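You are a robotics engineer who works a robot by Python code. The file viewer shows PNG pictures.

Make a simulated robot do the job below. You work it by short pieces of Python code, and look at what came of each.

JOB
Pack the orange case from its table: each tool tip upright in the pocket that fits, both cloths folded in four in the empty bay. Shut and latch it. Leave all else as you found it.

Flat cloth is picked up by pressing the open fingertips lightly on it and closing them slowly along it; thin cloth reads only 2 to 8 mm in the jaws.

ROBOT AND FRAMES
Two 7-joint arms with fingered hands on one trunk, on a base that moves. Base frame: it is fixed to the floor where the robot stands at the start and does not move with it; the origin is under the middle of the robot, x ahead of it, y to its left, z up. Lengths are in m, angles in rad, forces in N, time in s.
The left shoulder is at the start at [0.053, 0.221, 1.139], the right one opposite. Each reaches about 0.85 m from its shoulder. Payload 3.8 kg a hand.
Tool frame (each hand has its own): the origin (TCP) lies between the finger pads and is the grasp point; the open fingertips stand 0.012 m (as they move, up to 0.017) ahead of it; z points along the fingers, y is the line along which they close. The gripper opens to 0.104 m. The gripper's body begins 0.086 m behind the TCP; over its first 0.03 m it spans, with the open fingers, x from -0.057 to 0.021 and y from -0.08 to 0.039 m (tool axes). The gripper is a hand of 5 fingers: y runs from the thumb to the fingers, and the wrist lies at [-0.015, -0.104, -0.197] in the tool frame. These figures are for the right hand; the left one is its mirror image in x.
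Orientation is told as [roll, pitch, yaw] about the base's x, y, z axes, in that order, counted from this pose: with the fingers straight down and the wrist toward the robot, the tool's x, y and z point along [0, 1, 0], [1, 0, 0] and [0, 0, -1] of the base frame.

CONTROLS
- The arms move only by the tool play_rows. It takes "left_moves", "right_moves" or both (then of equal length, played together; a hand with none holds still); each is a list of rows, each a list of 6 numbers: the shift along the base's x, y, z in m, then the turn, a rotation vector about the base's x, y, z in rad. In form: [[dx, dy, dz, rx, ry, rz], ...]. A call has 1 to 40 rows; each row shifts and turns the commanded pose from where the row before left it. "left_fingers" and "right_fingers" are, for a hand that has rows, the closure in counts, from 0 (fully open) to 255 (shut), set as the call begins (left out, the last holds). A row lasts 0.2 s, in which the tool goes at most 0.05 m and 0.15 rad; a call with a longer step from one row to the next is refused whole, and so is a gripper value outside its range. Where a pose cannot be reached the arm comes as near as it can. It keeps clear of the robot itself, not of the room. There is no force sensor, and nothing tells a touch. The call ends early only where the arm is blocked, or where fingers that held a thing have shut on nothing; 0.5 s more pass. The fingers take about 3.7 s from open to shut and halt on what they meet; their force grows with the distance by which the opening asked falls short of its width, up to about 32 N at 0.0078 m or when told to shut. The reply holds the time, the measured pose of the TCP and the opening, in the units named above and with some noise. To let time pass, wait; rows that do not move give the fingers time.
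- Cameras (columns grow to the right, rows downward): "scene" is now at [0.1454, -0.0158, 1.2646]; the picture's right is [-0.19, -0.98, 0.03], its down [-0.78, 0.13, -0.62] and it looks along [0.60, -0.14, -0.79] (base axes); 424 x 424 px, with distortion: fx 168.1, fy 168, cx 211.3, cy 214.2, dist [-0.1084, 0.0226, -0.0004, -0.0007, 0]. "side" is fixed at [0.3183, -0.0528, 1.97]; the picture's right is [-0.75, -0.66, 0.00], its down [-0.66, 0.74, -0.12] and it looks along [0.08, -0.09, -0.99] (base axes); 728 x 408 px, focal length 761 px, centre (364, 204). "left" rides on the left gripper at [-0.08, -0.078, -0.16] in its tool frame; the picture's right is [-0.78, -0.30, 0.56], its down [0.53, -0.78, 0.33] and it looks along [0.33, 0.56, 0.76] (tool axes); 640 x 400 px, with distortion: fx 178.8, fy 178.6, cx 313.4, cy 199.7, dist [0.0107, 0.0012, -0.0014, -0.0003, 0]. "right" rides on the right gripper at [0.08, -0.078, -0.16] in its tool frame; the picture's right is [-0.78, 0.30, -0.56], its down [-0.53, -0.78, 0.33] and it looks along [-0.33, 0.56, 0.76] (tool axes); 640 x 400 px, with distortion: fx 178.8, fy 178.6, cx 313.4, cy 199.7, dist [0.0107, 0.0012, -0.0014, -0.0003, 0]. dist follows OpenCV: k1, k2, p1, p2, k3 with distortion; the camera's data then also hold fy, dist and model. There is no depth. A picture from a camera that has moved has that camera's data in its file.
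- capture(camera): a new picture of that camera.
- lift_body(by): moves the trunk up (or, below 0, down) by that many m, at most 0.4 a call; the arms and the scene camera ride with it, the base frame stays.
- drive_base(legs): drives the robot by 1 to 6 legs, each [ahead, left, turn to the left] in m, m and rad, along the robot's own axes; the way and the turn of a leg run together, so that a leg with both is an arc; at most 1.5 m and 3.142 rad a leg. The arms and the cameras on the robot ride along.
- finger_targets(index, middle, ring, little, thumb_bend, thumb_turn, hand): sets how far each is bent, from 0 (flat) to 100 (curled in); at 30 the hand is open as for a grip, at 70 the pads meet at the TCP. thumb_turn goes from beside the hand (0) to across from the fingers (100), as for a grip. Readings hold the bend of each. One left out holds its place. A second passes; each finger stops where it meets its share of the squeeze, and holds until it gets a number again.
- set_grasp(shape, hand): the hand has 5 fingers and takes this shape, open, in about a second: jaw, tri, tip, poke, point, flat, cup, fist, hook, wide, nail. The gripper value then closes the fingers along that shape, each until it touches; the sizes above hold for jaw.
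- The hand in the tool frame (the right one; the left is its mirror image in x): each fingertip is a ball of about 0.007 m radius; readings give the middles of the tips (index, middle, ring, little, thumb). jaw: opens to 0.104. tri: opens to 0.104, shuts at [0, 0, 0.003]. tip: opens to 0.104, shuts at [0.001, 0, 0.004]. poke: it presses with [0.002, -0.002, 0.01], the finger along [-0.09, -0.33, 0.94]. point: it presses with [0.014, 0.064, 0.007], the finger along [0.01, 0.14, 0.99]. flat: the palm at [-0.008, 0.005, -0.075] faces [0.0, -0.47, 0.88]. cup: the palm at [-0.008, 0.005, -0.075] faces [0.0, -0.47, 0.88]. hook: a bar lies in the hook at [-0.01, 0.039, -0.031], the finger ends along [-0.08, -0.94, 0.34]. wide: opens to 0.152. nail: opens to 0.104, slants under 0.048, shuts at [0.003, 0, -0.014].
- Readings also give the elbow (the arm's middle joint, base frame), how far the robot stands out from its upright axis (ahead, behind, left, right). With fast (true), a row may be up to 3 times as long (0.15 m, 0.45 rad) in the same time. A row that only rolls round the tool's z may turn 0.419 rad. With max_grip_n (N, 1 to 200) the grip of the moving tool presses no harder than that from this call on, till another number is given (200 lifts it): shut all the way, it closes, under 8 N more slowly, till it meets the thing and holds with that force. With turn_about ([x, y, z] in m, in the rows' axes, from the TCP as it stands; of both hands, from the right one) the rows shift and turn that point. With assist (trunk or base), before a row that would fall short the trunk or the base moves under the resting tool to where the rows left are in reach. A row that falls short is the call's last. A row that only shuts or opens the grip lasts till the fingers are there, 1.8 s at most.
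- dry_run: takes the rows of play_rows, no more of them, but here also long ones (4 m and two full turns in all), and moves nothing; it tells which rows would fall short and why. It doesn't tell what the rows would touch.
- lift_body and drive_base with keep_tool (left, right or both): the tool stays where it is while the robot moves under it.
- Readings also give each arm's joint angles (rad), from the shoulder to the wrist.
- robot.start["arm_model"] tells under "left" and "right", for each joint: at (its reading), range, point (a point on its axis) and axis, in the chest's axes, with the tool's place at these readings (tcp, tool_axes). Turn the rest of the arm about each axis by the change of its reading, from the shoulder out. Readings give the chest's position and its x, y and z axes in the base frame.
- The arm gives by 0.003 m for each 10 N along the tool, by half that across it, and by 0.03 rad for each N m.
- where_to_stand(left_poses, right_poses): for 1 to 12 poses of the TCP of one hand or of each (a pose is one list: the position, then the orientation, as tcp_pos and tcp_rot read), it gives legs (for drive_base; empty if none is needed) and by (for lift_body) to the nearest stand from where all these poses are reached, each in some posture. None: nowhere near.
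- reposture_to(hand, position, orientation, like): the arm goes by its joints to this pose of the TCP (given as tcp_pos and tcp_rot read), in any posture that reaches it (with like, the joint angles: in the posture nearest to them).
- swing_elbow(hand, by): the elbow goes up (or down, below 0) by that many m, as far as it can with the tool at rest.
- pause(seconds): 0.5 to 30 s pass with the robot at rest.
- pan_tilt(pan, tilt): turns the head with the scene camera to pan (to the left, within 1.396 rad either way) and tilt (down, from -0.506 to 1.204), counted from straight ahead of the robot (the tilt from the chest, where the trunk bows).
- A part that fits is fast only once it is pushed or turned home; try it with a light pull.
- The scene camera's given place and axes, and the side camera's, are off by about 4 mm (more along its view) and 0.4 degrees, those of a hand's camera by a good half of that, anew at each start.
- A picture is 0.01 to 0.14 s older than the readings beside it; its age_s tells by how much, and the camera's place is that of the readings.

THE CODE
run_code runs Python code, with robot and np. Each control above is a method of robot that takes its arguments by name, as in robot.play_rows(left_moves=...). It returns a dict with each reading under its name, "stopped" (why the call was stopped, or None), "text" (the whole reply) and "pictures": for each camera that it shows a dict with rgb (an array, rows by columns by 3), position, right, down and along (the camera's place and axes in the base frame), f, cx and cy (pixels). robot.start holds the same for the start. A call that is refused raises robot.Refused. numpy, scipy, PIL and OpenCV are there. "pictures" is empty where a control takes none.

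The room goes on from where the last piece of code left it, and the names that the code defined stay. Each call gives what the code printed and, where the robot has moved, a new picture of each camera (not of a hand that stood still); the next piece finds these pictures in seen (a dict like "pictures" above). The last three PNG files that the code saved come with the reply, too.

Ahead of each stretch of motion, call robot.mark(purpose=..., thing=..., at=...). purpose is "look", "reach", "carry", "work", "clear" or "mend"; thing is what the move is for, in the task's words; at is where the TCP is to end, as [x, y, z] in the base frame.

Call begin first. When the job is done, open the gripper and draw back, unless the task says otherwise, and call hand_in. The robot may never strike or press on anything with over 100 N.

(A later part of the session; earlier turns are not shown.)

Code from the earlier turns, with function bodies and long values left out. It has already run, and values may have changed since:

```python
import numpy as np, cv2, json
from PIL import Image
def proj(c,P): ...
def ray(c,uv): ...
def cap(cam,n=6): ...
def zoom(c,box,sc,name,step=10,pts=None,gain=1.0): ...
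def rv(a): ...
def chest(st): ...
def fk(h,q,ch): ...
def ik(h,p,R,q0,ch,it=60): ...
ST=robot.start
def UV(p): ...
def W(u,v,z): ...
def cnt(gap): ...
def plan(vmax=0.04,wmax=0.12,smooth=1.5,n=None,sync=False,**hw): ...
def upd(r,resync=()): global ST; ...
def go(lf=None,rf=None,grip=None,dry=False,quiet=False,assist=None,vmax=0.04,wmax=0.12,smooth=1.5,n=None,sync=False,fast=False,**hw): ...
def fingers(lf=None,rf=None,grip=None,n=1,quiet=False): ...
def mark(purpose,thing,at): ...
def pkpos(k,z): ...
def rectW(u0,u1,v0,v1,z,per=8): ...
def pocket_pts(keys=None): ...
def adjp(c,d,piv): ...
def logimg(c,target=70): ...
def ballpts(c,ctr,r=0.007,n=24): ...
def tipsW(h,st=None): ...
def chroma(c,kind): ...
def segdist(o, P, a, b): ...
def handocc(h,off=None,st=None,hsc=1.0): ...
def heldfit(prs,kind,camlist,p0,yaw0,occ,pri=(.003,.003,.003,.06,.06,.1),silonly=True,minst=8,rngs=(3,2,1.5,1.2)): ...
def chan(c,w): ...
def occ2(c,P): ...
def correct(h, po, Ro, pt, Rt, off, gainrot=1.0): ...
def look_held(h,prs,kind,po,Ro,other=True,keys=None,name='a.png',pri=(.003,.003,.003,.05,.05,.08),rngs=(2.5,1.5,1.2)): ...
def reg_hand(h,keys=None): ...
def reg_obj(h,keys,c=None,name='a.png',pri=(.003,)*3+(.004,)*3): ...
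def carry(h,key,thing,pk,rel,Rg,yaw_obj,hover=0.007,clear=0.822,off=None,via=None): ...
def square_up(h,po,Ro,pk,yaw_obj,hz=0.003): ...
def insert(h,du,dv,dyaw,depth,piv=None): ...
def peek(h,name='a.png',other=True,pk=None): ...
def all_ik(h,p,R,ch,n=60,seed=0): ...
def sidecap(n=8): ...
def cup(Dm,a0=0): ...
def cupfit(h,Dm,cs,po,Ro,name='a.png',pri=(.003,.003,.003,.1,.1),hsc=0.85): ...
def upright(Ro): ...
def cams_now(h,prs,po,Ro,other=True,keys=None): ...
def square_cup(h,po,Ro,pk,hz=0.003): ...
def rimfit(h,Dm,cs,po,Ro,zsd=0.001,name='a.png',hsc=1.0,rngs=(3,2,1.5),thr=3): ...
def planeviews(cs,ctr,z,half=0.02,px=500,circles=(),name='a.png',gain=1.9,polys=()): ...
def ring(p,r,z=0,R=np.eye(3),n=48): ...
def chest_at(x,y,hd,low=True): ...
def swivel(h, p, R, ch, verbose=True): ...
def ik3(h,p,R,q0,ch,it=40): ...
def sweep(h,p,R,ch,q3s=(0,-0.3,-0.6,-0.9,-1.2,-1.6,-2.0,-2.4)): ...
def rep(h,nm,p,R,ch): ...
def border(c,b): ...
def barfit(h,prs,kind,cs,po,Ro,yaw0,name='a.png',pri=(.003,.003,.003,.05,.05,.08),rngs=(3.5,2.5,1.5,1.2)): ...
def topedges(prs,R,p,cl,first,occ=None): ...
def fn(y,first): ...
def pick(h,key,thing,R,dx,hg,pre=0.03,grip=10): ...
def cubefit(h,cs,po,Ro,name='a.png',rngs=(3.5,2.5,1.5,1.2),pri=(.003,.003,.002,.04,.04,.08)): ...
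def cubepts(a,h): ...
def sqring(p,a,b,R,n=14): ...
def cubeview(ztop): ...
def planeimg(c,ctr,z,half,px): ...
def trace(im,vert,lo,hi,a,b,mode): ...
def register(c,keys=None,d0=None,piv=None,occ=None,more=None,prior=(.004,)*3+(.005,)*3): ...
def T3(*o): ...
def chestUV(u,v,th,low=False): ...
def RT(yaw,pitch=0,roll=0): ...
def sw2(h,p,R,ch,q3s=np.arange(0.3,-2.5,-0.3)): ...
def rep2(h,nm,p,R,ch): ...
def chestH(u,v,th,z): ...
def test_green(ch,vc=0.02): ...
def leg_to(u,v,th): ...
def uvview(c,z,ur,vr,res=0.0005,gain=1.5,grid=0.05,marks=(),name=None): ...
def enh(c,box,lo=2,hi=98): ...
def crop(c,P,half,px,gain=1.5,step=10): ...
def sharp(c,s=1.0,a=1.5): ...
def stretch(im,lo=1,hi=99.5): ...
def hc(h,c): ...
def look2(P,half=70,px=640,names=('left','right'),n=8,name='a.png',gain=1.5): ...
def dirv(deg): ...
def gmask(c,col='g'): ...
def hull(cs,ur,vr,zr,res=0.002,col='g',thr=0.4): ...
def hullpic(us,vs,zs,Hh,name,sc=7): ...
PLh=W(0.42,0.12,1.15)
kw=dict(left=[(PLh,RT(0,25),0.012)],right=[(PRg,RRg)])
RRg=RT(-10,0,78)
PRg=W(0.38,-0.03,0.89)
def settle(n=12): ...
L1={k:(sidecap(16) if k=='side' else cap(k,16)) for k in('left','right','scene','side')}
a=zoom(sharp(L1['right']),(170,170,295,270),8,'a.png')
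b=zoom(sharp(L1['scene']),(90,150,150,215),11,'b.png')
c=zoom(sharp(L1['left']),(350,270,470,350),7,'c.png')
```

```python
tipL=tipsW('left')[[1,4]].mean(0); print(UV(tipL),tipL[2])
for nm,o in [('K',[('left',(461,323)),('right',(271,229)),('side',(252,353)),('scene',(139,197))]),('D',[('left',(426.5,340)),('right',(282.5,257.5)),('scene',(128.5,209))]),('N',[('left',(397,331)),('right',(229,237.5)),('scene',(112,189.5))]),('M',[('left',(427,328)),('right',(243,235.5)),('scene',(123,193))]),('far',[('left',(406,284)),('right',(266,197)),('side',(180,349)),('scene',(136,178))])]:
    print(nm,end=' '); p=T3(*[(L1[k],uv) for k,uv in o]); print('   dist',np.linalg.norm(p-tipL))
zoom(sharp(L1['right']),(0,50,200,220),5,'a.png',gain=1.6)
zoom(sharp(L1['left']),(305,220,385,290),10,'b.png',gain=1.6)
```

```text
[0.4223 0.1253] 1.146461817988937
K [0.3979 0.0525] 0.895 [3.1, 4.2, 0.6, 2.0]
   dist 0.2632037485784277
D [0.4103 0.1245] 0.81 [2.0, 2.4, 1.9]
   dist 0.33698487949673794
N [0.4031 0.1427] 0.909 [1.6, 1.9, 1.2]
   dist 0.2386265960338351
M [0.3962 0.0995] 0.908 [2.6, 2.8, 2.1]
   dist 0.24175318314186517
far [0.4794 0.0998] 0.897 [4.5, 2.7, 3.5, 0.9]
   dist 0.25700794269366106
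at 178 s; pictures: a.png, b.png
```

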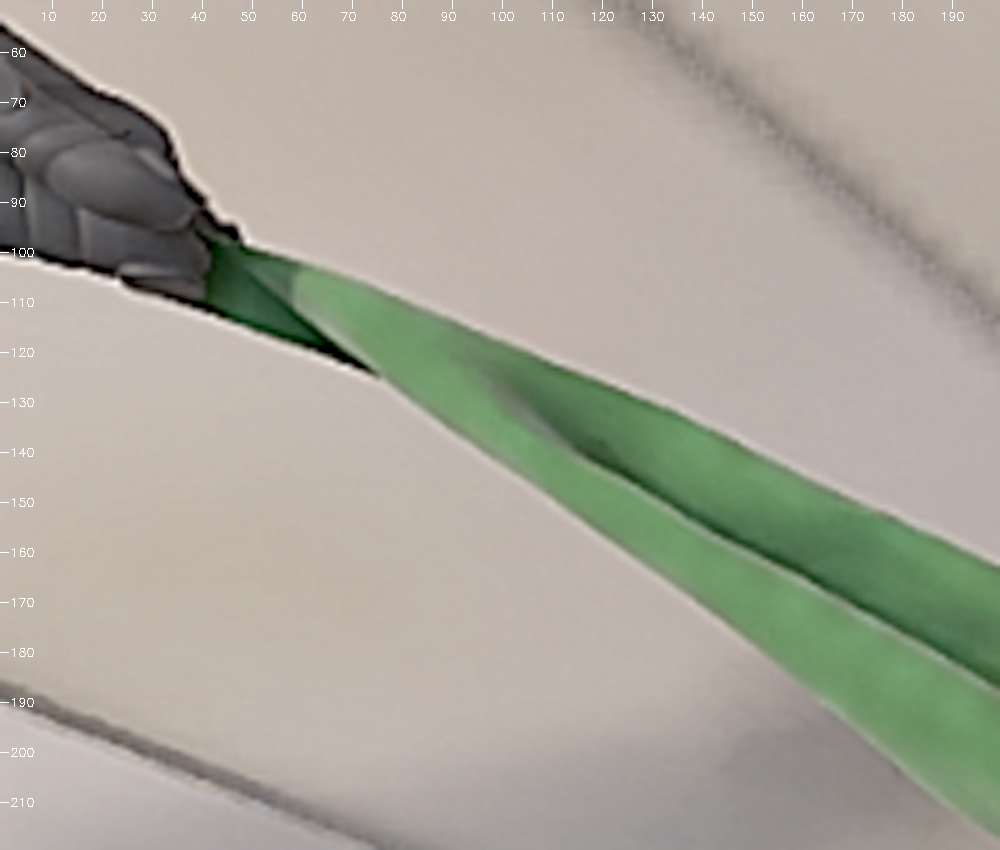

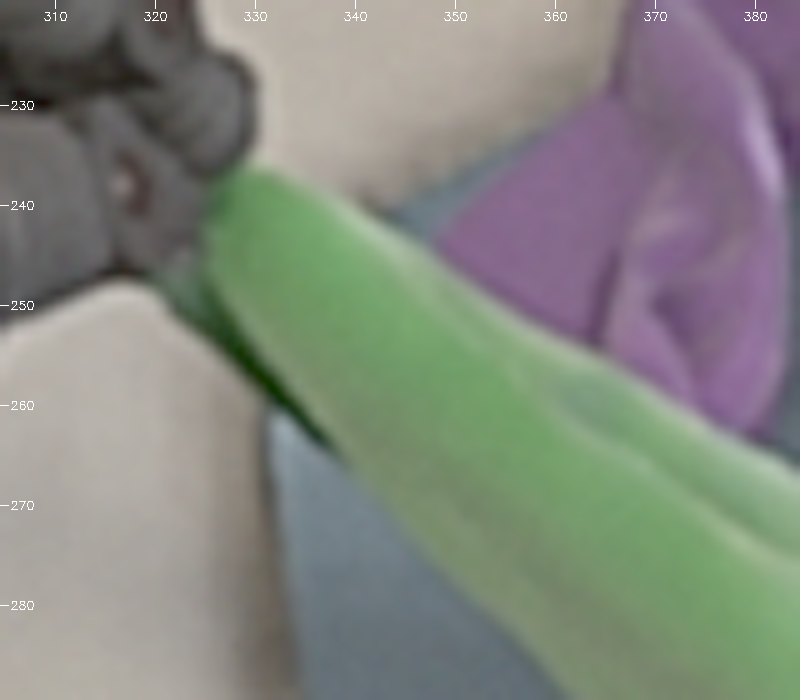

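```python
ch=chest(ST)
def Rlean(yaw,lean,ldir=0):
    # yaw rel. table, then lean the fingers by 'lean' deg toward table direction ldir
    return rv(np.cross([0,0,-1.],dirv(ldir))*np.radians(lean))@RT(yaw)
for yaw in(90,110,130):
  for lean in(20,35):
    P_=W(0.44,0.04,1.125); R_=Rlean(yaw,lean,10); q=ST['left_joint angles']
    for p_,Rr in plan(left=[(P_,R_)])['left']: q,ep,er,pts=ik('left',p_,Rr,q,ch)
    print(yaw,lean,'err %.4f %.3f'%(ep,er),q.round(2),'elbow',UV(pts[3]).round(2),pts[3][2].round(2),'wrist',UV(pts[5]).round(2),pts[5][2].round(2))
for yaw in(-30,-50,-65):
    P_=W(0.44,0.0,0.885); R_=RT(yaw,0,75); P_=P_-0.07*R_[:,2]; q=ST['right_joint angles']
    for p_,Rr in plan(right=[(P_,R_)])['right']: q,ep,er,pts=ik('right',p_,Rr,q,ch)
    print(yaw,'err %.4f %.3f'%(ep,er),q.round(2),'elbow',UV(pts[3]).round(2),pts[3][2].round(2),'wrist',UV(pts[5]).round(2),pts[5][2].round(2))
```

```text
90 20 err 0.0000 0.000 [ 2.16  0.38 -1.64  1.57  1.25 -1.98  2.38] elbow [0.13 0.16] 1.26 wrist [ 0.36 -0.08] 1.3
90 35 err 0.0000 0.000 [ 2.08  0.47 -1.59  1.79  1.01 -1.98  2.58] elbow [0.13 0.18] 1.24 wrist [ 0.32 -0.08] 1.27
110 20 err 0.0000 0.000 [ 2.28  0.27 -1.81  1.38  1.53 -1.97  2.65] elbow [0.14 0.13] 1.29 wrist [ 0.4  -0.08] 1.31
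110 35 err 0.0000 0.000 [ 2.18  0.39 -1.67  1.63  1.28 -1.97  2.87] elbow [0.13 0.16] 1.26 wrist [ 0.35 -0.08] 1.29
130 20 err 0.0000 0.000 [ 2.32  0.18 -1.92  1.18  1.78 -1.98  2.87] elbow [0.14 0.1 ] 1.29 wrist [ 0.43 -0.06] 1.32
130 35 err 0.0268 0.098 [ 2.23  0.29 -1.74  1.3   1.52 -1.95  2.92] elbow [0.14 0.13] 1.28 wrist [ 0.41 -0.05] 1.33
-30 err 0.0000 0.000 [-0.23 -0.3  -0.45  2.12 -0.72 -0.51  1.69] elbow [-0.05 -0.35] 0.87 wrist [ 0.22 -0.17] 0.94
-50 err 0.0000 0.000 [-0.2  -0.38 -0.67  1.93 -1.56 -0.84  2.42] elbow [-0.06 -0.32] 0.88 wrist [ 0.17 -0.09] 0.94
-65 err 0.0000 0.000 [ 0.04 -0.38 -0.81  1.67 -1.63 -1.33  2.63] elbow [ 0.  -0.3] 0.87 wrist [ 0.16 -0.02] 0.94
at 178 s; pictures: none, as the robot has not moved
```

```python
def segd(a,b,c,d,n=25):
    t=np.linspace(0,1,n)[:,None]; A=a+(b-a)*t; B=c+(d-c)*t
    return np.sqrt(((A[:,None]-B[None])**2).sum(-1)).min()
def capsules(h,q,ch):
    p,R,pts,_=fk(h,q,ch); s=1 if h=='right' else -1
    T=lambda x,y,z:p+R@[s*x,y,z]
    return {'upper':(pts[1],pts[3],0.06),'elbow':(pts[3],pts[3],0.078),'fore':(pts[3],pts[5],0.04),'wrist':(pts[5],pts[5],0.06),'palm':(pts[5],T(-0.015,0.0,-0.085),0.045),
            'cam':(T(0.085,-0.083,-0.17),T(0.085,-0.083,-0.17),0.027),'boom':(T(0.085,-0.083,-0.17),T(0.0,-0.085,-0.17),0.012),'fing':(T(-0.01,0.045,-0.05),T(0,0.01,0),0.018),'thumb':(T(0,-0.04,-0.07),T(0,-0.01,0),0.016)}
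def sim(show=True,vmax=0.04,wmax=0.12,smooth=1.5,n=None,sync=False,**hw):
    seqs=plan(vmax,wmax,smooth,n,sync,**hw); N=len(next(iter(seqs.values()))); ch=chest(ST)
    q={h:np.array(ST[h+'_joint angles']) for h in('left','right')}; worst={'left':0,'right':0}; md=(9,); mv=-9; mz=(9,); out=[]
    for i in range(N):
        for h in seqs:
            q[h],ep,er,pts=ik(h,*seqs[h][i],q[h],ch); worst[h]=max(worst[h],ep+0.1*er)
        C={h:capsules(h,q[h],ch) for h in q}; out.append(C)
        for k1,(a,b,r1) in C['left'].items():
            mv=max(mv,UV(a)[1]+r1,UV(b)[1]+r1) if k1!='upper' else mv
            for k2,(c,d,r2) in C['right'].items():
                dd=segd(a,b,c,d,10)-r1-r2
                if dd<md[0]: md=(round(float(dd),3),i,k1,k2)
        for h in C:
            for k,(a,b,r1) in C[h].items():
                if k in('fing','thumb'): continue
                for t in np.linspace(0,1,5):
                    x_=a+(b-a)*t; u_,v_=UV(x_)
                    if u_>0.323-r1 and v_>-0.354-r1 and x_[2]-r1<mz[0]: mz=(round(float(x_[2]-r1),3),i,h,k)
    if show:
        for h in seqs: print(h,'N',N,'err %.4f'%worst[h],'q',q[h].round(2),'elbow',UV(C[h]['elbow'][0]).round(2),C[h]['elbow'][0][2].round(2),'wrist',UV(C[h]['wrist'][0]).round(2),C[h]['wrist'][0][2].round(2))
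        print('arm-arm',md,'left max v %.3f'%mv,'lowest over table',mz)
    return out
PLh=W(0.46,0.01,1.135); RLh=Rlean(55,28,15)
Nexp=W(0.46,0.01,0.894)+0.022*dirv(138+55)
RRg=RT(45,0,-40); PRg=Nexp-0.055*RRg[:,2]
print(UV(PRg),PRg[2])
kw=dict(left=[(PLh,RLh,0.012)],right=[(W(0.33,-0.07,0.915),RT(15,0,25)),(W(0.33,0.0,0.935),RT(40,0,-25)),(PRg,RRg)])
o=sim(**kw); go(dry=True,**kw)
```

```text
[0.4136 0.03  ] 0.9361324443715437
left N 21 err 0.0000 q [ 1.72  0.41 -1.2   1.83  0.52 -1.98  1.73] elbow [0.15 0.18] 1.15 wrist [ 0.31 -0.09] 1.27
right N 21 err 0.0000 q [ 1.32 -0.09 -1.3   1.46  0.18 -1.79  0.49] elbow [ 0.29 -0.28] 1.03 wrist [0.26 0.04] 1.1
arm-arm (-0.007, 15, 'fore', 'cam') left max v 0.303 lowest over table (0.852, 0, 'right', 'palm')
left rows 21 model err 0.0000 q [ 1.72  0.41 -1.2   1.83  0.52 -1.98  1.73] elbow [0.1219 0.1977 1.1496] max elbow v 0.225
right rows 21 model err 0.0000 q [ 1.32 -0.09 -1.3   1.46  0.18 -1.79  0.49] elbow [ 0.3292 -0.2352  1.0321] max elbow v -0.284
['every row is in reach']
at 178 s; pictures: scene, side
```

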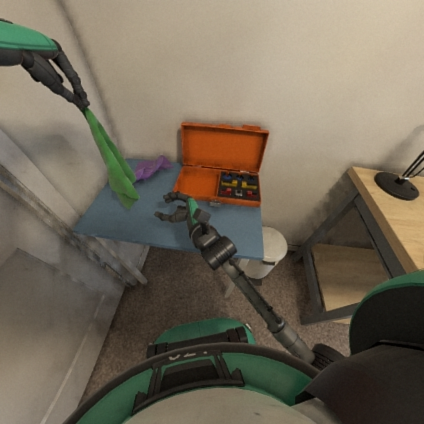

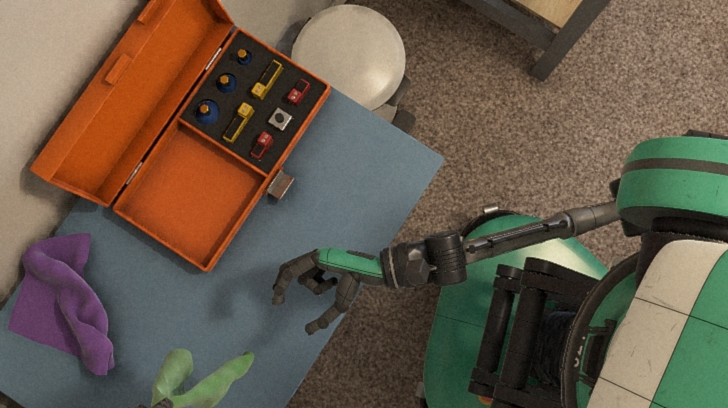

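```python
for lyaw,ryaw,roll,cu,cv in [(55,45,-60,0.46,0.01),(65,55,-60,0.46,0.03),(65,55,-60,0.48,0.06),(70,60,-55,0.48,0.08),(60,55,-55,0.47,0.10)]:
    PLh=W(cu,cv,1.135); RLh=Rlean(lyaw,28,10)
    Nexp=W(cu,cv,0.894)+0.022*dirv(138+lyaw)
    RRg=RT(ryaw,0,roll); PRg=Nexp-0.055*RRg[:,2]
    print('---',lyaw,ryaw,roll,cu,cv,UV(PRg),PRg[2])
    kw=dict(left=[(PLh,RLh,0.012)],right=[(W(0.345,-0.075,0.86),RT(20,0,20)),(W(0.35,-0.03,0.865),RT(ryaw-5,0,-30)),(PRg,RRg)])
    o=sim(**kw)
```

```text
--- 55 45 -60 0.46 0.01 [0.4049 0.0387] 0.9215
left N 24 err 0.0000 q [ 1.65  0.4  -1.11  1.85  0.47 -1.99  1.69] elbow [0.15 0.17] 1.13 wrist [ 0.31 -0.08] 1.27
right N 24 err 0.0000 q [ 1.32 -0.24 -1.5   1.27 -0.01 -1.86  0.42] elbow [ 0.26 -0.25] 1.03 wrist [0.22 0.08] 1.03
arm-arm (0.012, 23, 'elbow', 'wrist') left max v 0.303 lowest over table (0.845, 13, 'right', 'elbow')
--- 65 55 -60 0.46 0.03 [0.4007 0.0487] 0.9215
left N 24 err 0.0000 q [ 1.81  0.45 -1.27  1.79  0.66 -1.98  1.93] elbow [0.14 0.18] 1.17 wrist [ 0.32 -0.07] 1.28
right N 24 err 0.0000 q [ 1.3  -0.16 -1.5   1.41 -0.02 -1.76  0.35] elbow [ 0.27 -0.27] 1.03 wrist [0.21 0.06] 1.03
arm-arm (0.058, 16, 'elbow', 'cam') left max v 0.303 lowest over table (0.846, 13, 'right', 'elbow')
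--- 65 55 -60 0.48 0.06 [0.4207 0.0787] 0.9215
left N 24 err 0.0000 q [ 1.59  0.4  -1.02  1.72  0.4  -1.99  1.69] elbow [0.15 0.18] 1.12 wrist [ 0.34 -0.04] 1.28
right N 24 err 0.0000 q [ 1.33 -0.26 -1.49  1.21 -0.01 -1.65  0.34] elbow [ 0.26 -0.24] 1.04 wrist [0.23 0.09] 1.03
arm-arm (0.007, 23, 'elbow', 'wrist') left max v 0.303 lowest over table (0.846, 13, 'right', 'elbow')
--- 70 60 -55 0.48 0.08 [0.4216 0.0922] 0.9255467039993076
left N 24 err 0.0000 q [ 1.65  0.45 -1.08  1.69  0.48 -1.98  1.79] elbow [0.14 0.19] 1.13 wrist [ 0.35 -0.03] 1.28
right N 24 err 0.0000 q [ 1.32 -0.22 -1.43  1.26  0.04 -1.57  0.3 ] elbow [ 0.27 -0.25] 1.03 wrist [0.24 0.08] 1.05
arm-arm (0.027, 23, 'elbow', 'wrist') left max v 0.303 lowest over table (0.85, 0, 'right', 'palm')
--- 60 55 -55 0.47 0.1 [0.4122 0.119 ] 0.9255467039993076
left N 24 err 0.0000 q [ 1.27  0.29 -0.61  1.81  0.01 -1.97  1.25] elbow [0.15 0.15] 1.04 wrist [0.32 0.  ] 1.27
right N 24 err 0.0149 q [ 1.39 -0.35 -1.48  1.06  0.1  -1.59  0.39] elbow [ 0.25 -0.22] 1.05 wrist [0.23 0.11] 1.05
arm-arm (-0.046, 22, 'elbow', 'wrist') left max v 0.304 lowest over table (0.846, 13, 'right', 'elbow')
at 178 s; pictures: none, as the robot has not moved
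```

```python
lyaw,ryaw,roll,cu,cv=65,55,-60,0.46,0.03
PLh=W(cu,cv,1.135); RLh=Rlean(lyaw,28,10)
Nexp=W(cu,cv,0.894)+0.022*dirv(138+lyaw)
RRg=RT(ryaw,0,roll); PRg=Nexp-0.062*RRg[:,2]-[0,0,0.005]
kw=dict(left=[(PLh,RLh,0.012)],right=[(W(0.345,-0.075,0.865),RT(20,0,20)),(W(0.35,-0.03,0.868),RT(ryaw-5,0,-30)),(PRg,RRg)])
mark('reach','green cloth',PRg)
go(rf=cnt(0.03),**kw)
print(ST['left_bend'],np.array(ST['left_fingertips'])[[0,1,4]])
settle()
L1=look2(W(0.46,0.03,0.90),100,names=('left','right','scene','side'),name='b.png',n=3,px=620)
```

```text
left tcp [0.4495 0.1016 1.1351] uv [0.4599 0.03  ] rpy [-23.5 -15.7  77.1] err mm [-0.1  0.   0.1] gap 0.0 elb [0.116  0.2019 1.1569] v=0.181 q [1.747, 0.436, -1.206, 1.794, 0.593, -2.009, 1.885]
right tcp [0.3811 0.1137 0.9197] uv [0.3942 0.0527] rpy [-59.9   0.   63.9] err mm [-1.6  0.2 -0.3] gap 0.0315 elb [ 0.3141 -0.213   1.0428] v=-0.260 q [1.375, -0.178, -1.578, 1.4, 0.077, -1.768, 0.428]
t 183.6 chest [-0.0206, -0.2249, 1.1449] base [-0.0352, -0.2312, 0.468] stopped: None
[71.0, 70.0, 100.0, 100.0, 70.0, 100.0] [[-0.0085  0.0005  0.003 ]
 [ 0.0084  0.0052  0.0055]
 [ 0.0011 -0.0042  0.0037]]
at 186 s; pictures: scene, right, left, side, b.png
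```

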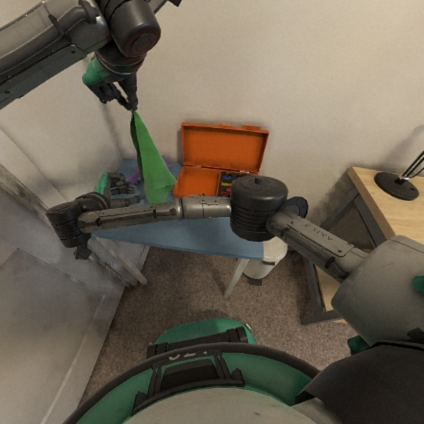

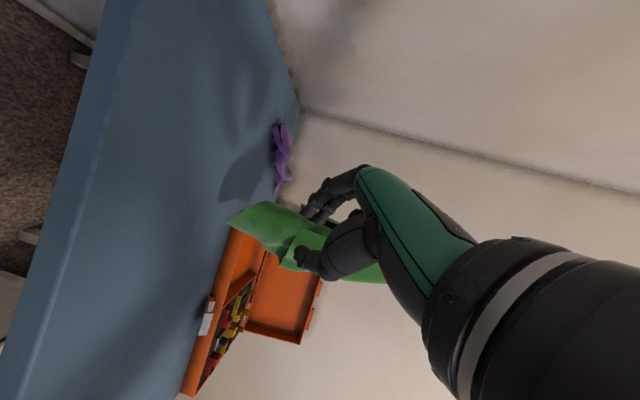

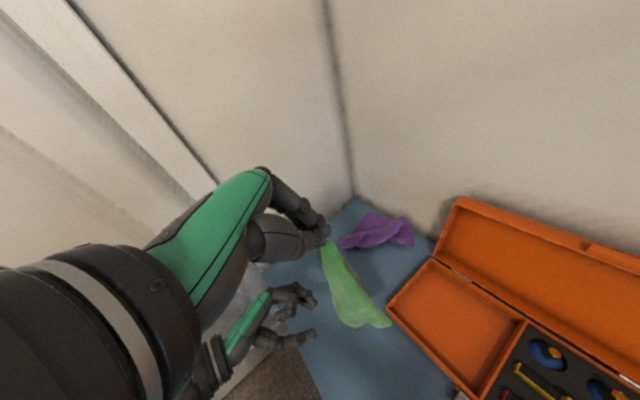

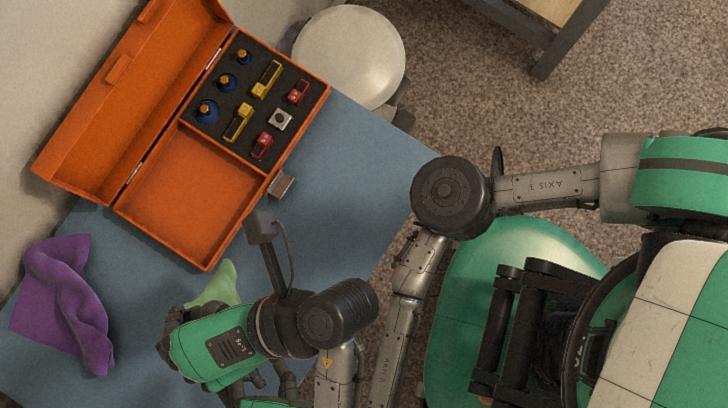

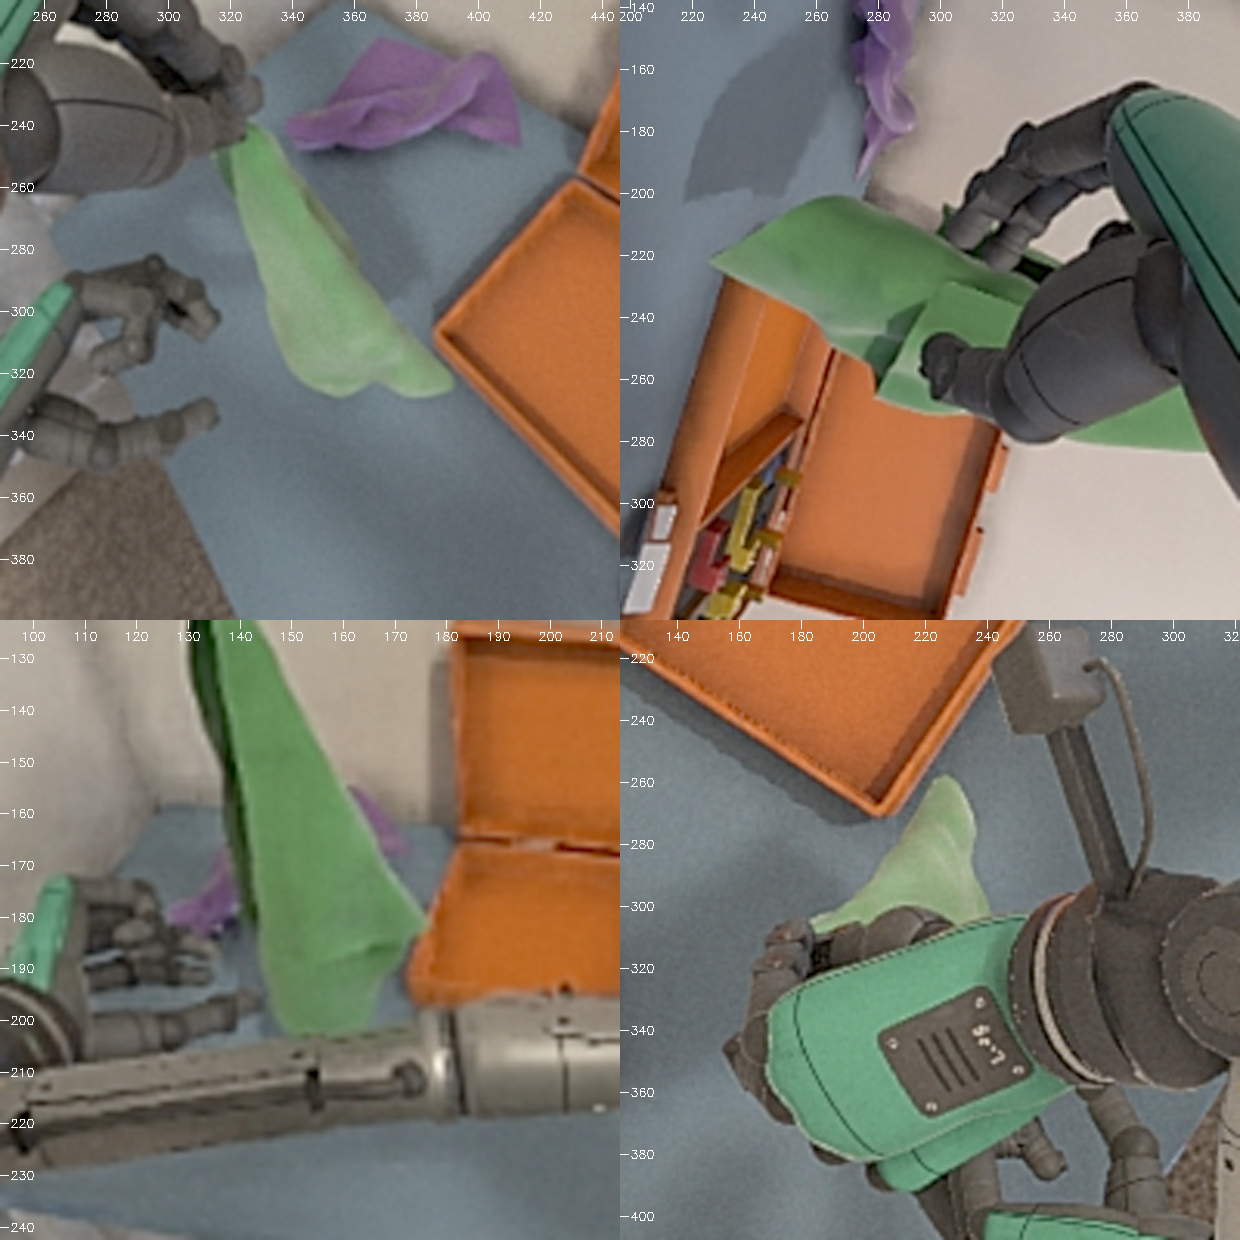

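```python
L1={k:(sidecap(12) if k=='side' else cap(k,16)) for k in('left','right','scene','side')}
for h in('left','right'): L1[h]=hc(h,L1[h])
a=zoom(sharp(L1['right']),(220,190,350,290),8,'a.png',gain=1.5); Image.fromarray(stretch(a)).save('a.png')
b=zoom(sharp(L1['scene']),(120,140,185,210),11,'b.png'); c=zoom(sharp(L1['left']),(295,240,400,345),8,'c.png'); 
Image.fromarray(stretch(b)).save('b.png'); Image.fromarray(stretch(c)).save('c.png')
tipL=tipsW('left')[[1,4]].mean(0); print(UV(tipL),tipL[2])
d=ray(L1['right'],np.array([303.,229.])); d=np.ravel(d)
for t in np.arange(0.22,0.30,0.01):
    P_=L1['right']['position']+t*d/np.linalg.norm(d); print(round(t,3),UV(P_),P_[2].round(3),np.linalg.norm(P_-tipL).round(3),proj(L1['scene'],P_).round(1),proj(L1['left'],P_).round(1))
```

```text
[0.4583 0.033 ] 1.1293511481328808
0.22 [0.4191 0.0532] 0.907 0.226 [[142.3 189.9]] [[321.8 308.1]]
0.23 [0.4288 0.0513] 0.906 0.226 [[144.1 188. ]] [[326.3 305.5]]
0.24 [0.4386 0.0493] 0.905 0.225 [[145.9 186.2]] [[330.9 302.8]]
0.25 [0.4483 0.0474] 0.904 0.226 [[147.7 184.4]] [[335.3 300.2]]
0.26 [0.4581 0.0455] 0.903 0.226 [[149.4 182.7]] [[339.7 297.7]]
0.27 [0.4679 0.0436] 0.902 0.227 [[151.1 181. ]] [[344.1 295.2]]
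0.28 [0.4776 0.0417] 0.901 0.229 [[152.7 179.4]] [[348.4 292.7]]
0.29 [0.4874 0.0398] 0.9 0.231 [[154.4 177.8]] [[352.6 290.2]]
at 186 s; pictures: a.png, b.png, c.png
```

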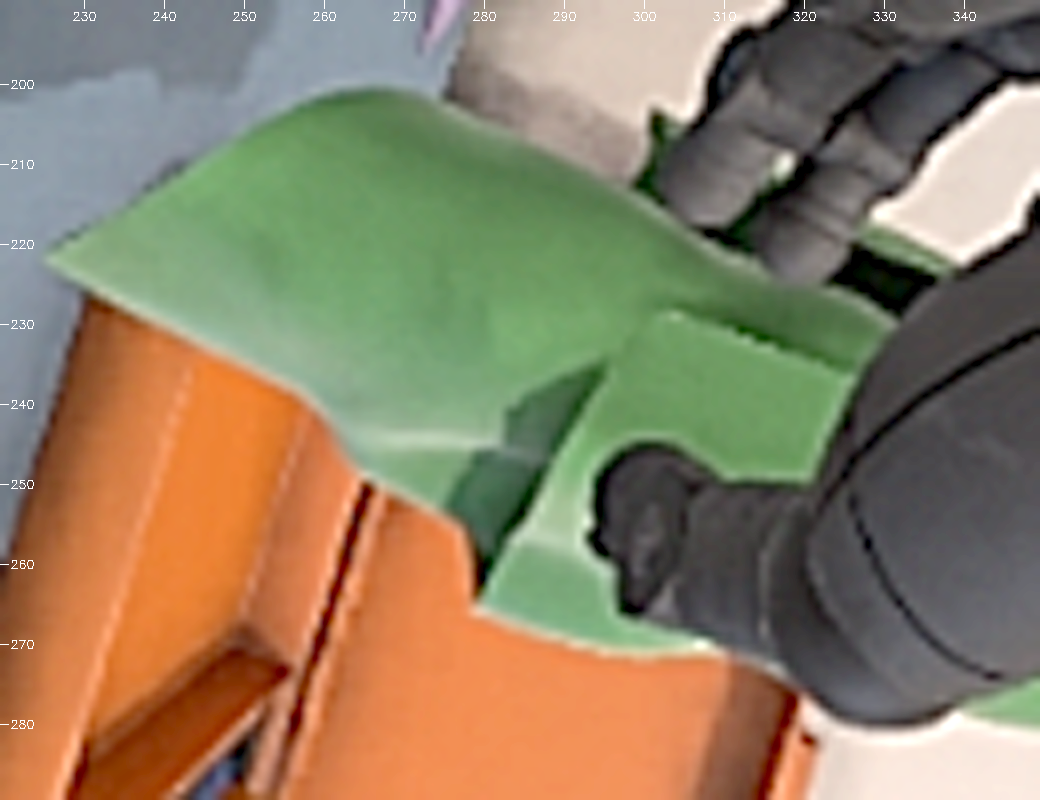

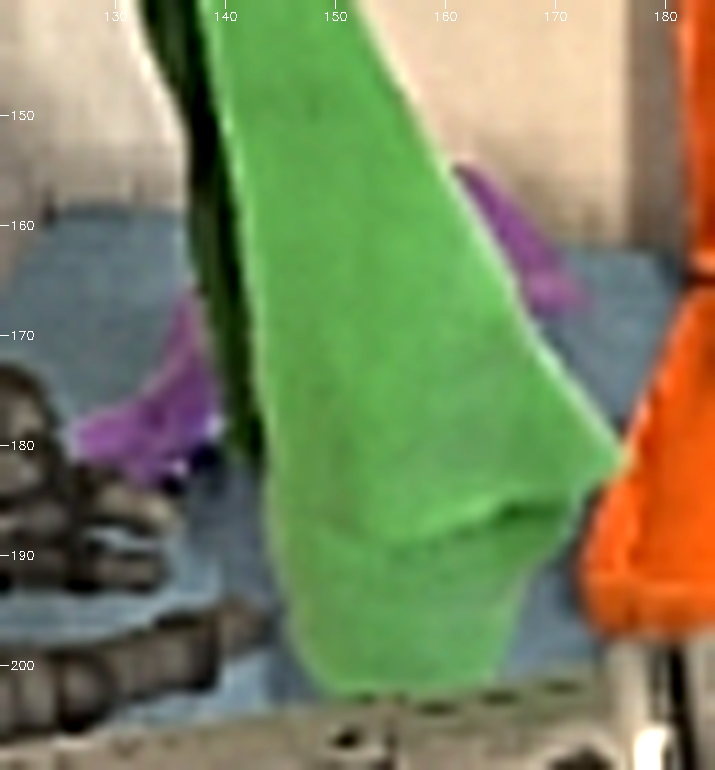

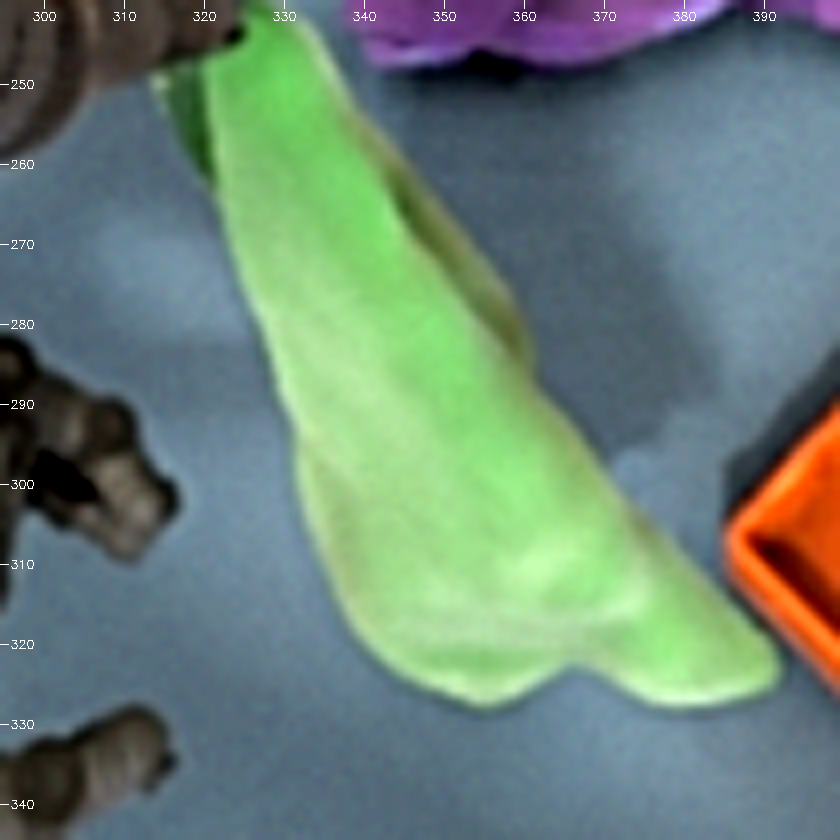

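```python
def alongray(c,uv,ts,others):
    d=np.ravel(ray(c,np.array(uv,float))); d/=np.linalg.norm(d)
    for t in ts:
        P_=c['position']+t*d; print(round(t,3),UV(P_),P_[2].round(3),np.linalg.norm(P_-tipL).round(3),[proj(o,P_)[0].round(1).tolist() for o in others])
print(UV(L1['right']['position']),L1['right']['position'][2])
alongray(L1['right'],(301,203),np.arange(0.24,0.32,0.01),[L1['scene'],L1['left'],L1['side']])
a=zoom(sharp(L1['right']),(285,190,350,240),16,'a.png',gain=2.2)
b=zoom(sharp(L1['scene']),(122,100,160,195),10,'b.png',gain=2.2)
c=zoom(sharp(L1['side']),(140,250,260,400),6,'c.png',gain=1.8)
# shadow of the cloth on the table, seen by the right camera
print(proj(L1['scene'],tipsW('right')[[0,1,4]]).round(1), proj(L1['left'],tipsW('right')[[0,1,4]]).round(1))
```

```text
[0.2043 0.0953] 0.9297898012304495
0.24 [0.4408 0.0811] 0.892 0.243 [[138.1, 188.0], [323.5, 291.5], [214.8, 352.9]]
0.25 [0.4507 0.0805] 0.89 0.244 [[139.6, 186.3], [327.3, 288.8], [209.4, 348.6]]
0.26 [0.4605 0.0799] 0.889 0.245 [[141.1, 184.7], [331.1, 286.1], [204.1, 344.2]]
0.27 [0.4704 0.0793] 0.887 0.247 [[142.5, 183.1], [334.8, 283.5], [198.8, 339.9]]
0.28 [0.4802 0.0787] 0.885 0.249 [[143.9, 181.6], [338.4, 280.9], [193.5, 335.7]]
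0.29 [0.4901 0.0781] 0.884 0.252 [[145.2, 180.1], [342.0, 278.4], [188.2, 331.4]]
0.3 [0.5    0.0775] 0.882 0.254 [[146.5, 178.6], [345.5, 275.9], [182.9, 327.2]]
0.31 [0.5098 0.0769] 0.881 0.258 [[147.8, 177.2], [349.0, 273.4], [177.7, 323.0]]
0.32 [0.5197 0.0764] 0.879 0.261 [[149.1, 175.8], [352.4, 271.0], [172.5, 318.8]]
[[134.6 191.6]
 [135.9 186.5]
 [143.3 196.2]] [[310.7 304.3]
 [313.2 301.8]
 [311.8 331.4]]
at 186 s; pictures: a.png, b.png, c.png
```

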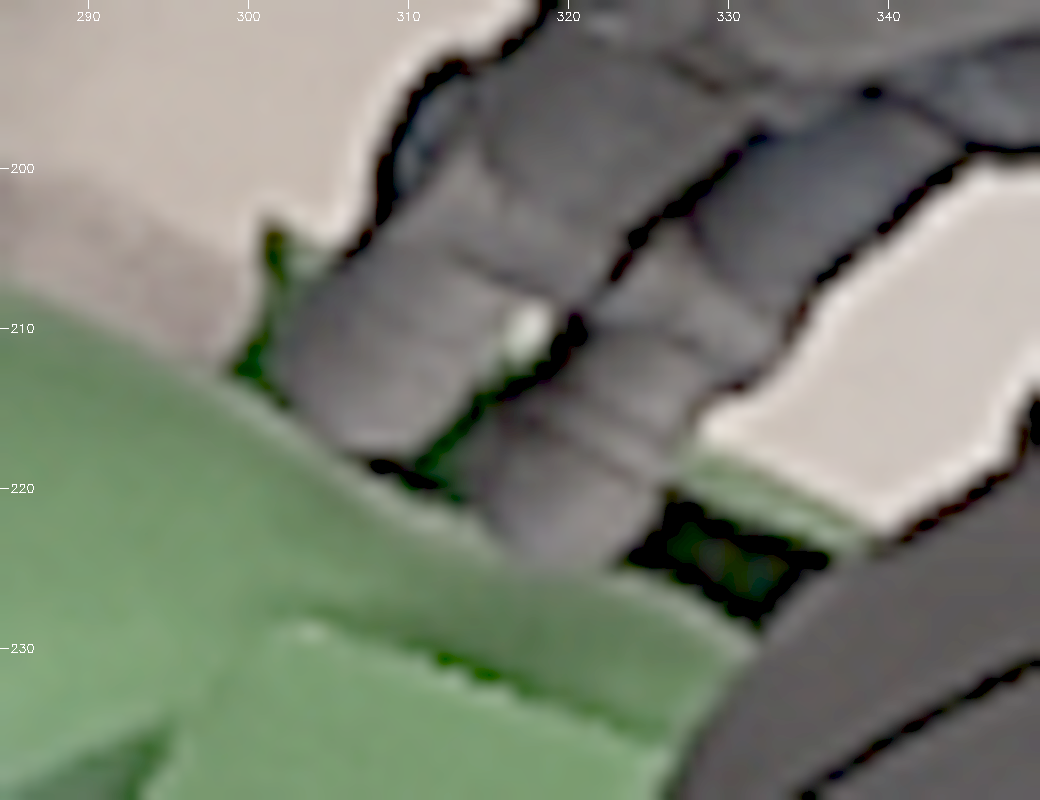

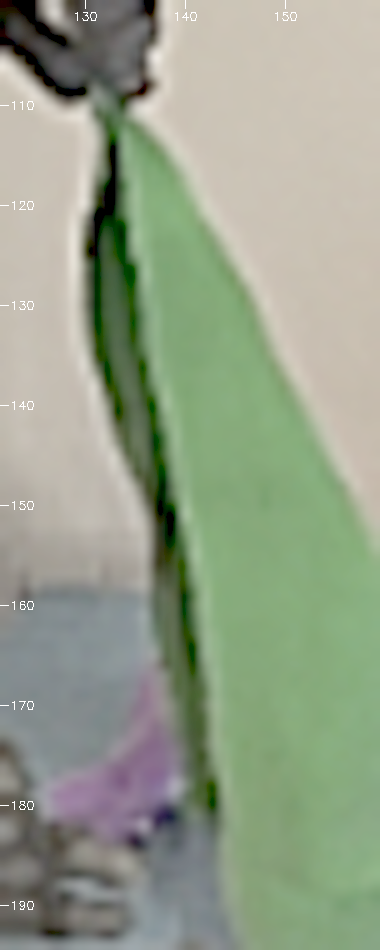

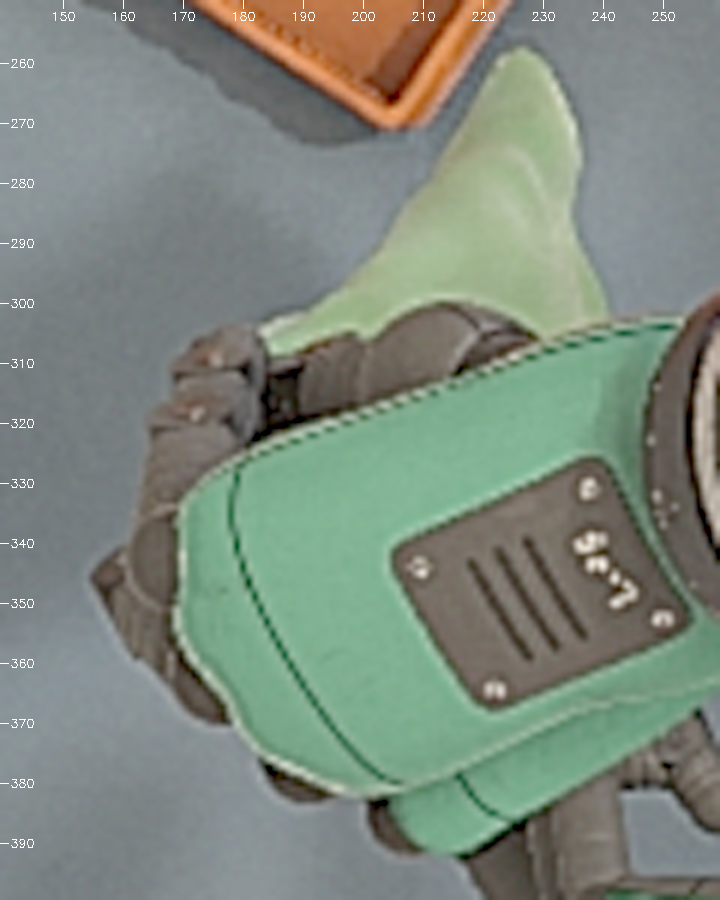

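```python
RRg=RT(62,0,-58)
Pp=W(0.487,0.074,0.902)+0.0115*RRg[:,1]
PRg=Pp+0.048*dirv(160)
o=sim(right=[(PRg,RRg),(Pp,RRg)]); go(dry=True,right=[(PRg,RRg),(Pp,RRg)])
```

```text
right N 5 err 0.0000 q [ 1.4  -0.17 -1.55  1.1   0.12 -1.35  0.33] elbow [ 0.28 -0.26] 1.05 wrist [0.3  0.07] 1.02
arm-arm (0.047, 0, 'elbow', 'wrist') left max v 0.260 lowest over table (0.915, 4, 'right', 'palm')
right rows 5 model err 0.0000 q [ 1.4  -0.17 -1.55  1.1   0.12 -1.35  0.33] elbow [ 0.3189 -0.2131  1.0517] max elbow v -0.251
['every row is in reach']
at 186 s; pictures: scene, side
```

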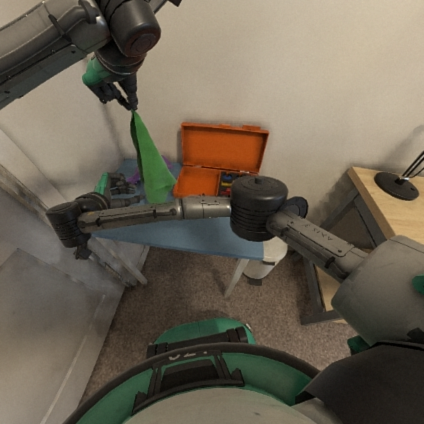

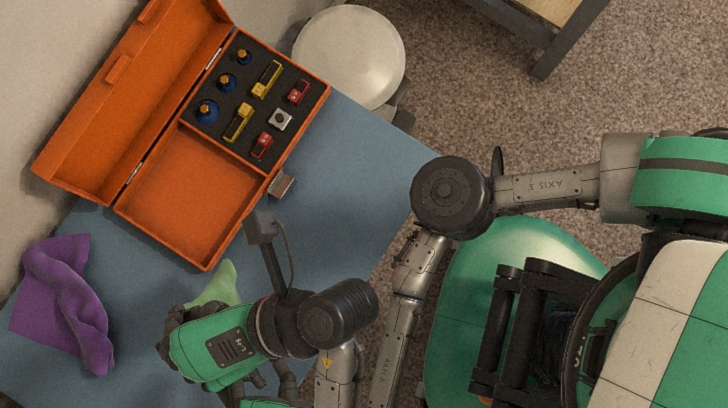

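```python
mark('reach','green cloth',Pp)
go(right=[(W(0.41,0.085,0.912),RT(59,0,-59),0.02),(PRg,RRg,0.02)],rf=cnt(0.025))
L2={k:(sidecap(6) if k=='side' else cap(k,10)) for k in('left','right','scene','side')}
for h in('left','right'): L2[h]=hc(h,L2[h])
a=zoom(sharp(L2['right']),(250,180,360,290),9,'a.png',gain=1.9)
b=zoom(sharp(L2['scene']),(115,150,170,205),12,'b.png',gain=1.8); c=zoom(sharp(L2['left']),(285,240,375,330),8,'c.png',gain=1.5)
print(proj(L2['scene'],tipsW('right')[[0,1,4]]).round(1), proj(L2['left'],tipsW('right')[[0,1,4]]).round(1),proj(L2['right'],W(0.473,0.079,0.886)))
```

```text
right tcp [0.4249 0.169  0.9015] uv [0.4461 0.1005] rpy [-58.3   0.1  70.9] err mm [-1.2 -0.3 -0.5] gap 0.0242 elb [ 0.302  -0.1989  1.0461] v=-0.244 q [1.375, -0.241, -1.555, 1.133, 0.086, -1.445, 0.354]
t 187.1 chest [-0.0206, -0.2248, 1.1449] base [-0.0352, -0.2312, 0.468] stopped: None
[[129.5 184.3]
 [130.3 179. ]
 [137.3 186.6]] [[318.2 274.6]
 [320.8 270.5]
 [321.9 291.2]] [[294.5679 248.2722]]
at 187 s; pictures: scene, right, side, a.png, b.png, c.png
```

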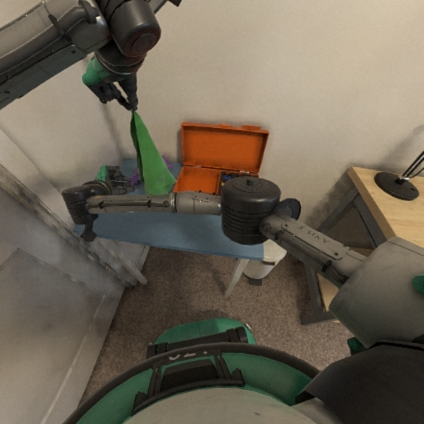

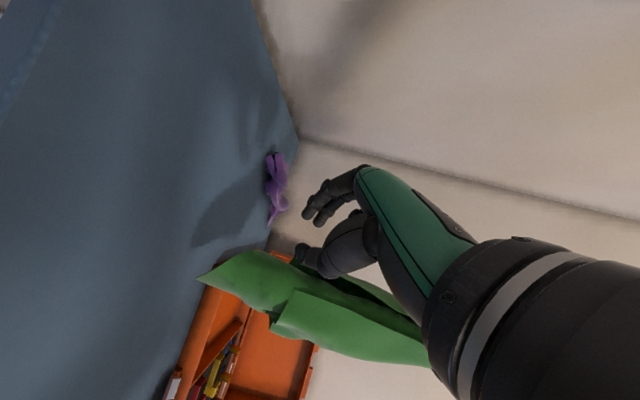

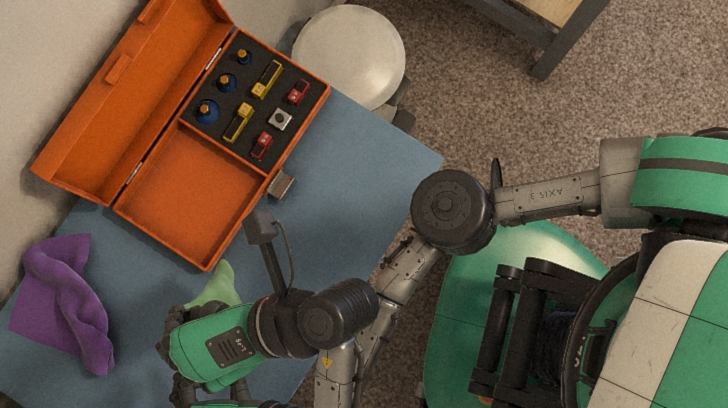

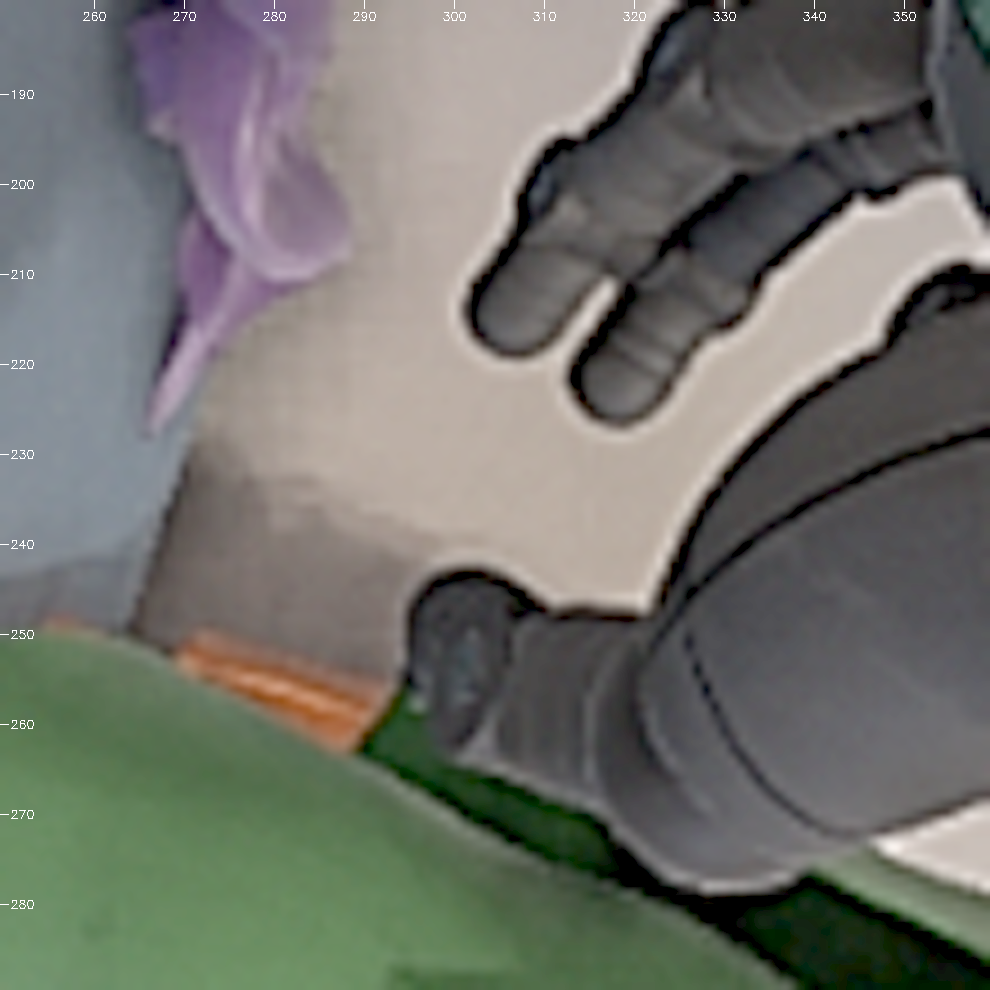

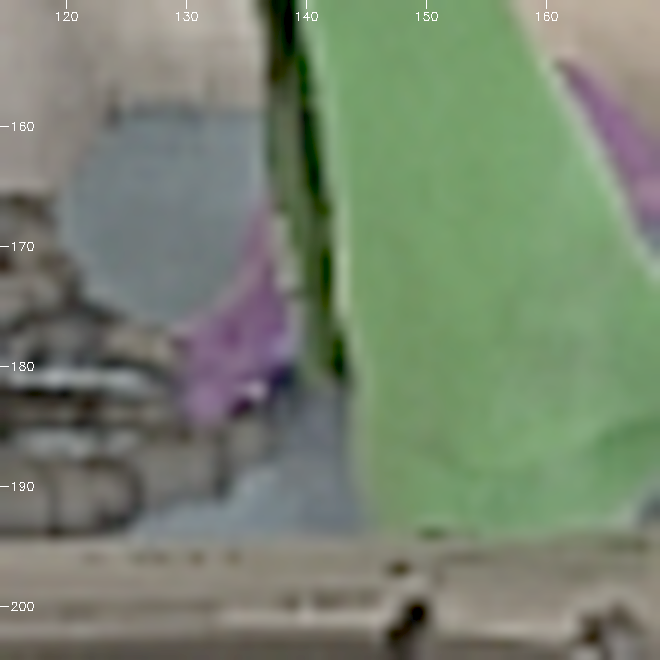

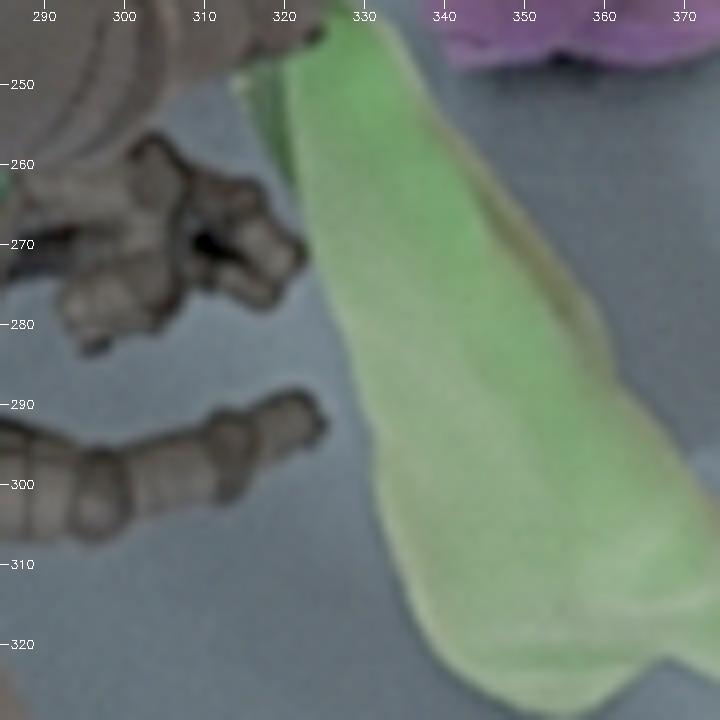

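```python
RRg=RT(48,0,-55)
Th=[W(0.461,0.0725,0.902),W(0.479,0.058,0.902)]
wps=[(t+0.0205*RRg[:,1]-0.003*RRg[:,2],RRg,0.008) for t in Th]
o=sim(right=wps); go(dry=True,right=wps)
```

```text
right N 8 err 0.0000 q [ 1.4  -0.32 -1.48  0.87  0.11 -1.47  0.4 ] elbow [ 0.25 -0.22] 1.06 wrist [0.31 0.1 ] 1.03
arm-arm (0.063, 1, 'elbow', 'wrist') left max v 0.260 lowest over table (0.915, 0, 'right', 'palm')
right rows 8 model err 0.0000 q [ 1.4  -0.32 -1.48  0.87  0.11 -1.47  0.4 ] elbow [ 0.2869 -0.1817  1.0565] max elbow v -0.214
['every row is in reach']
at 187 s; pictures: scene, side
```

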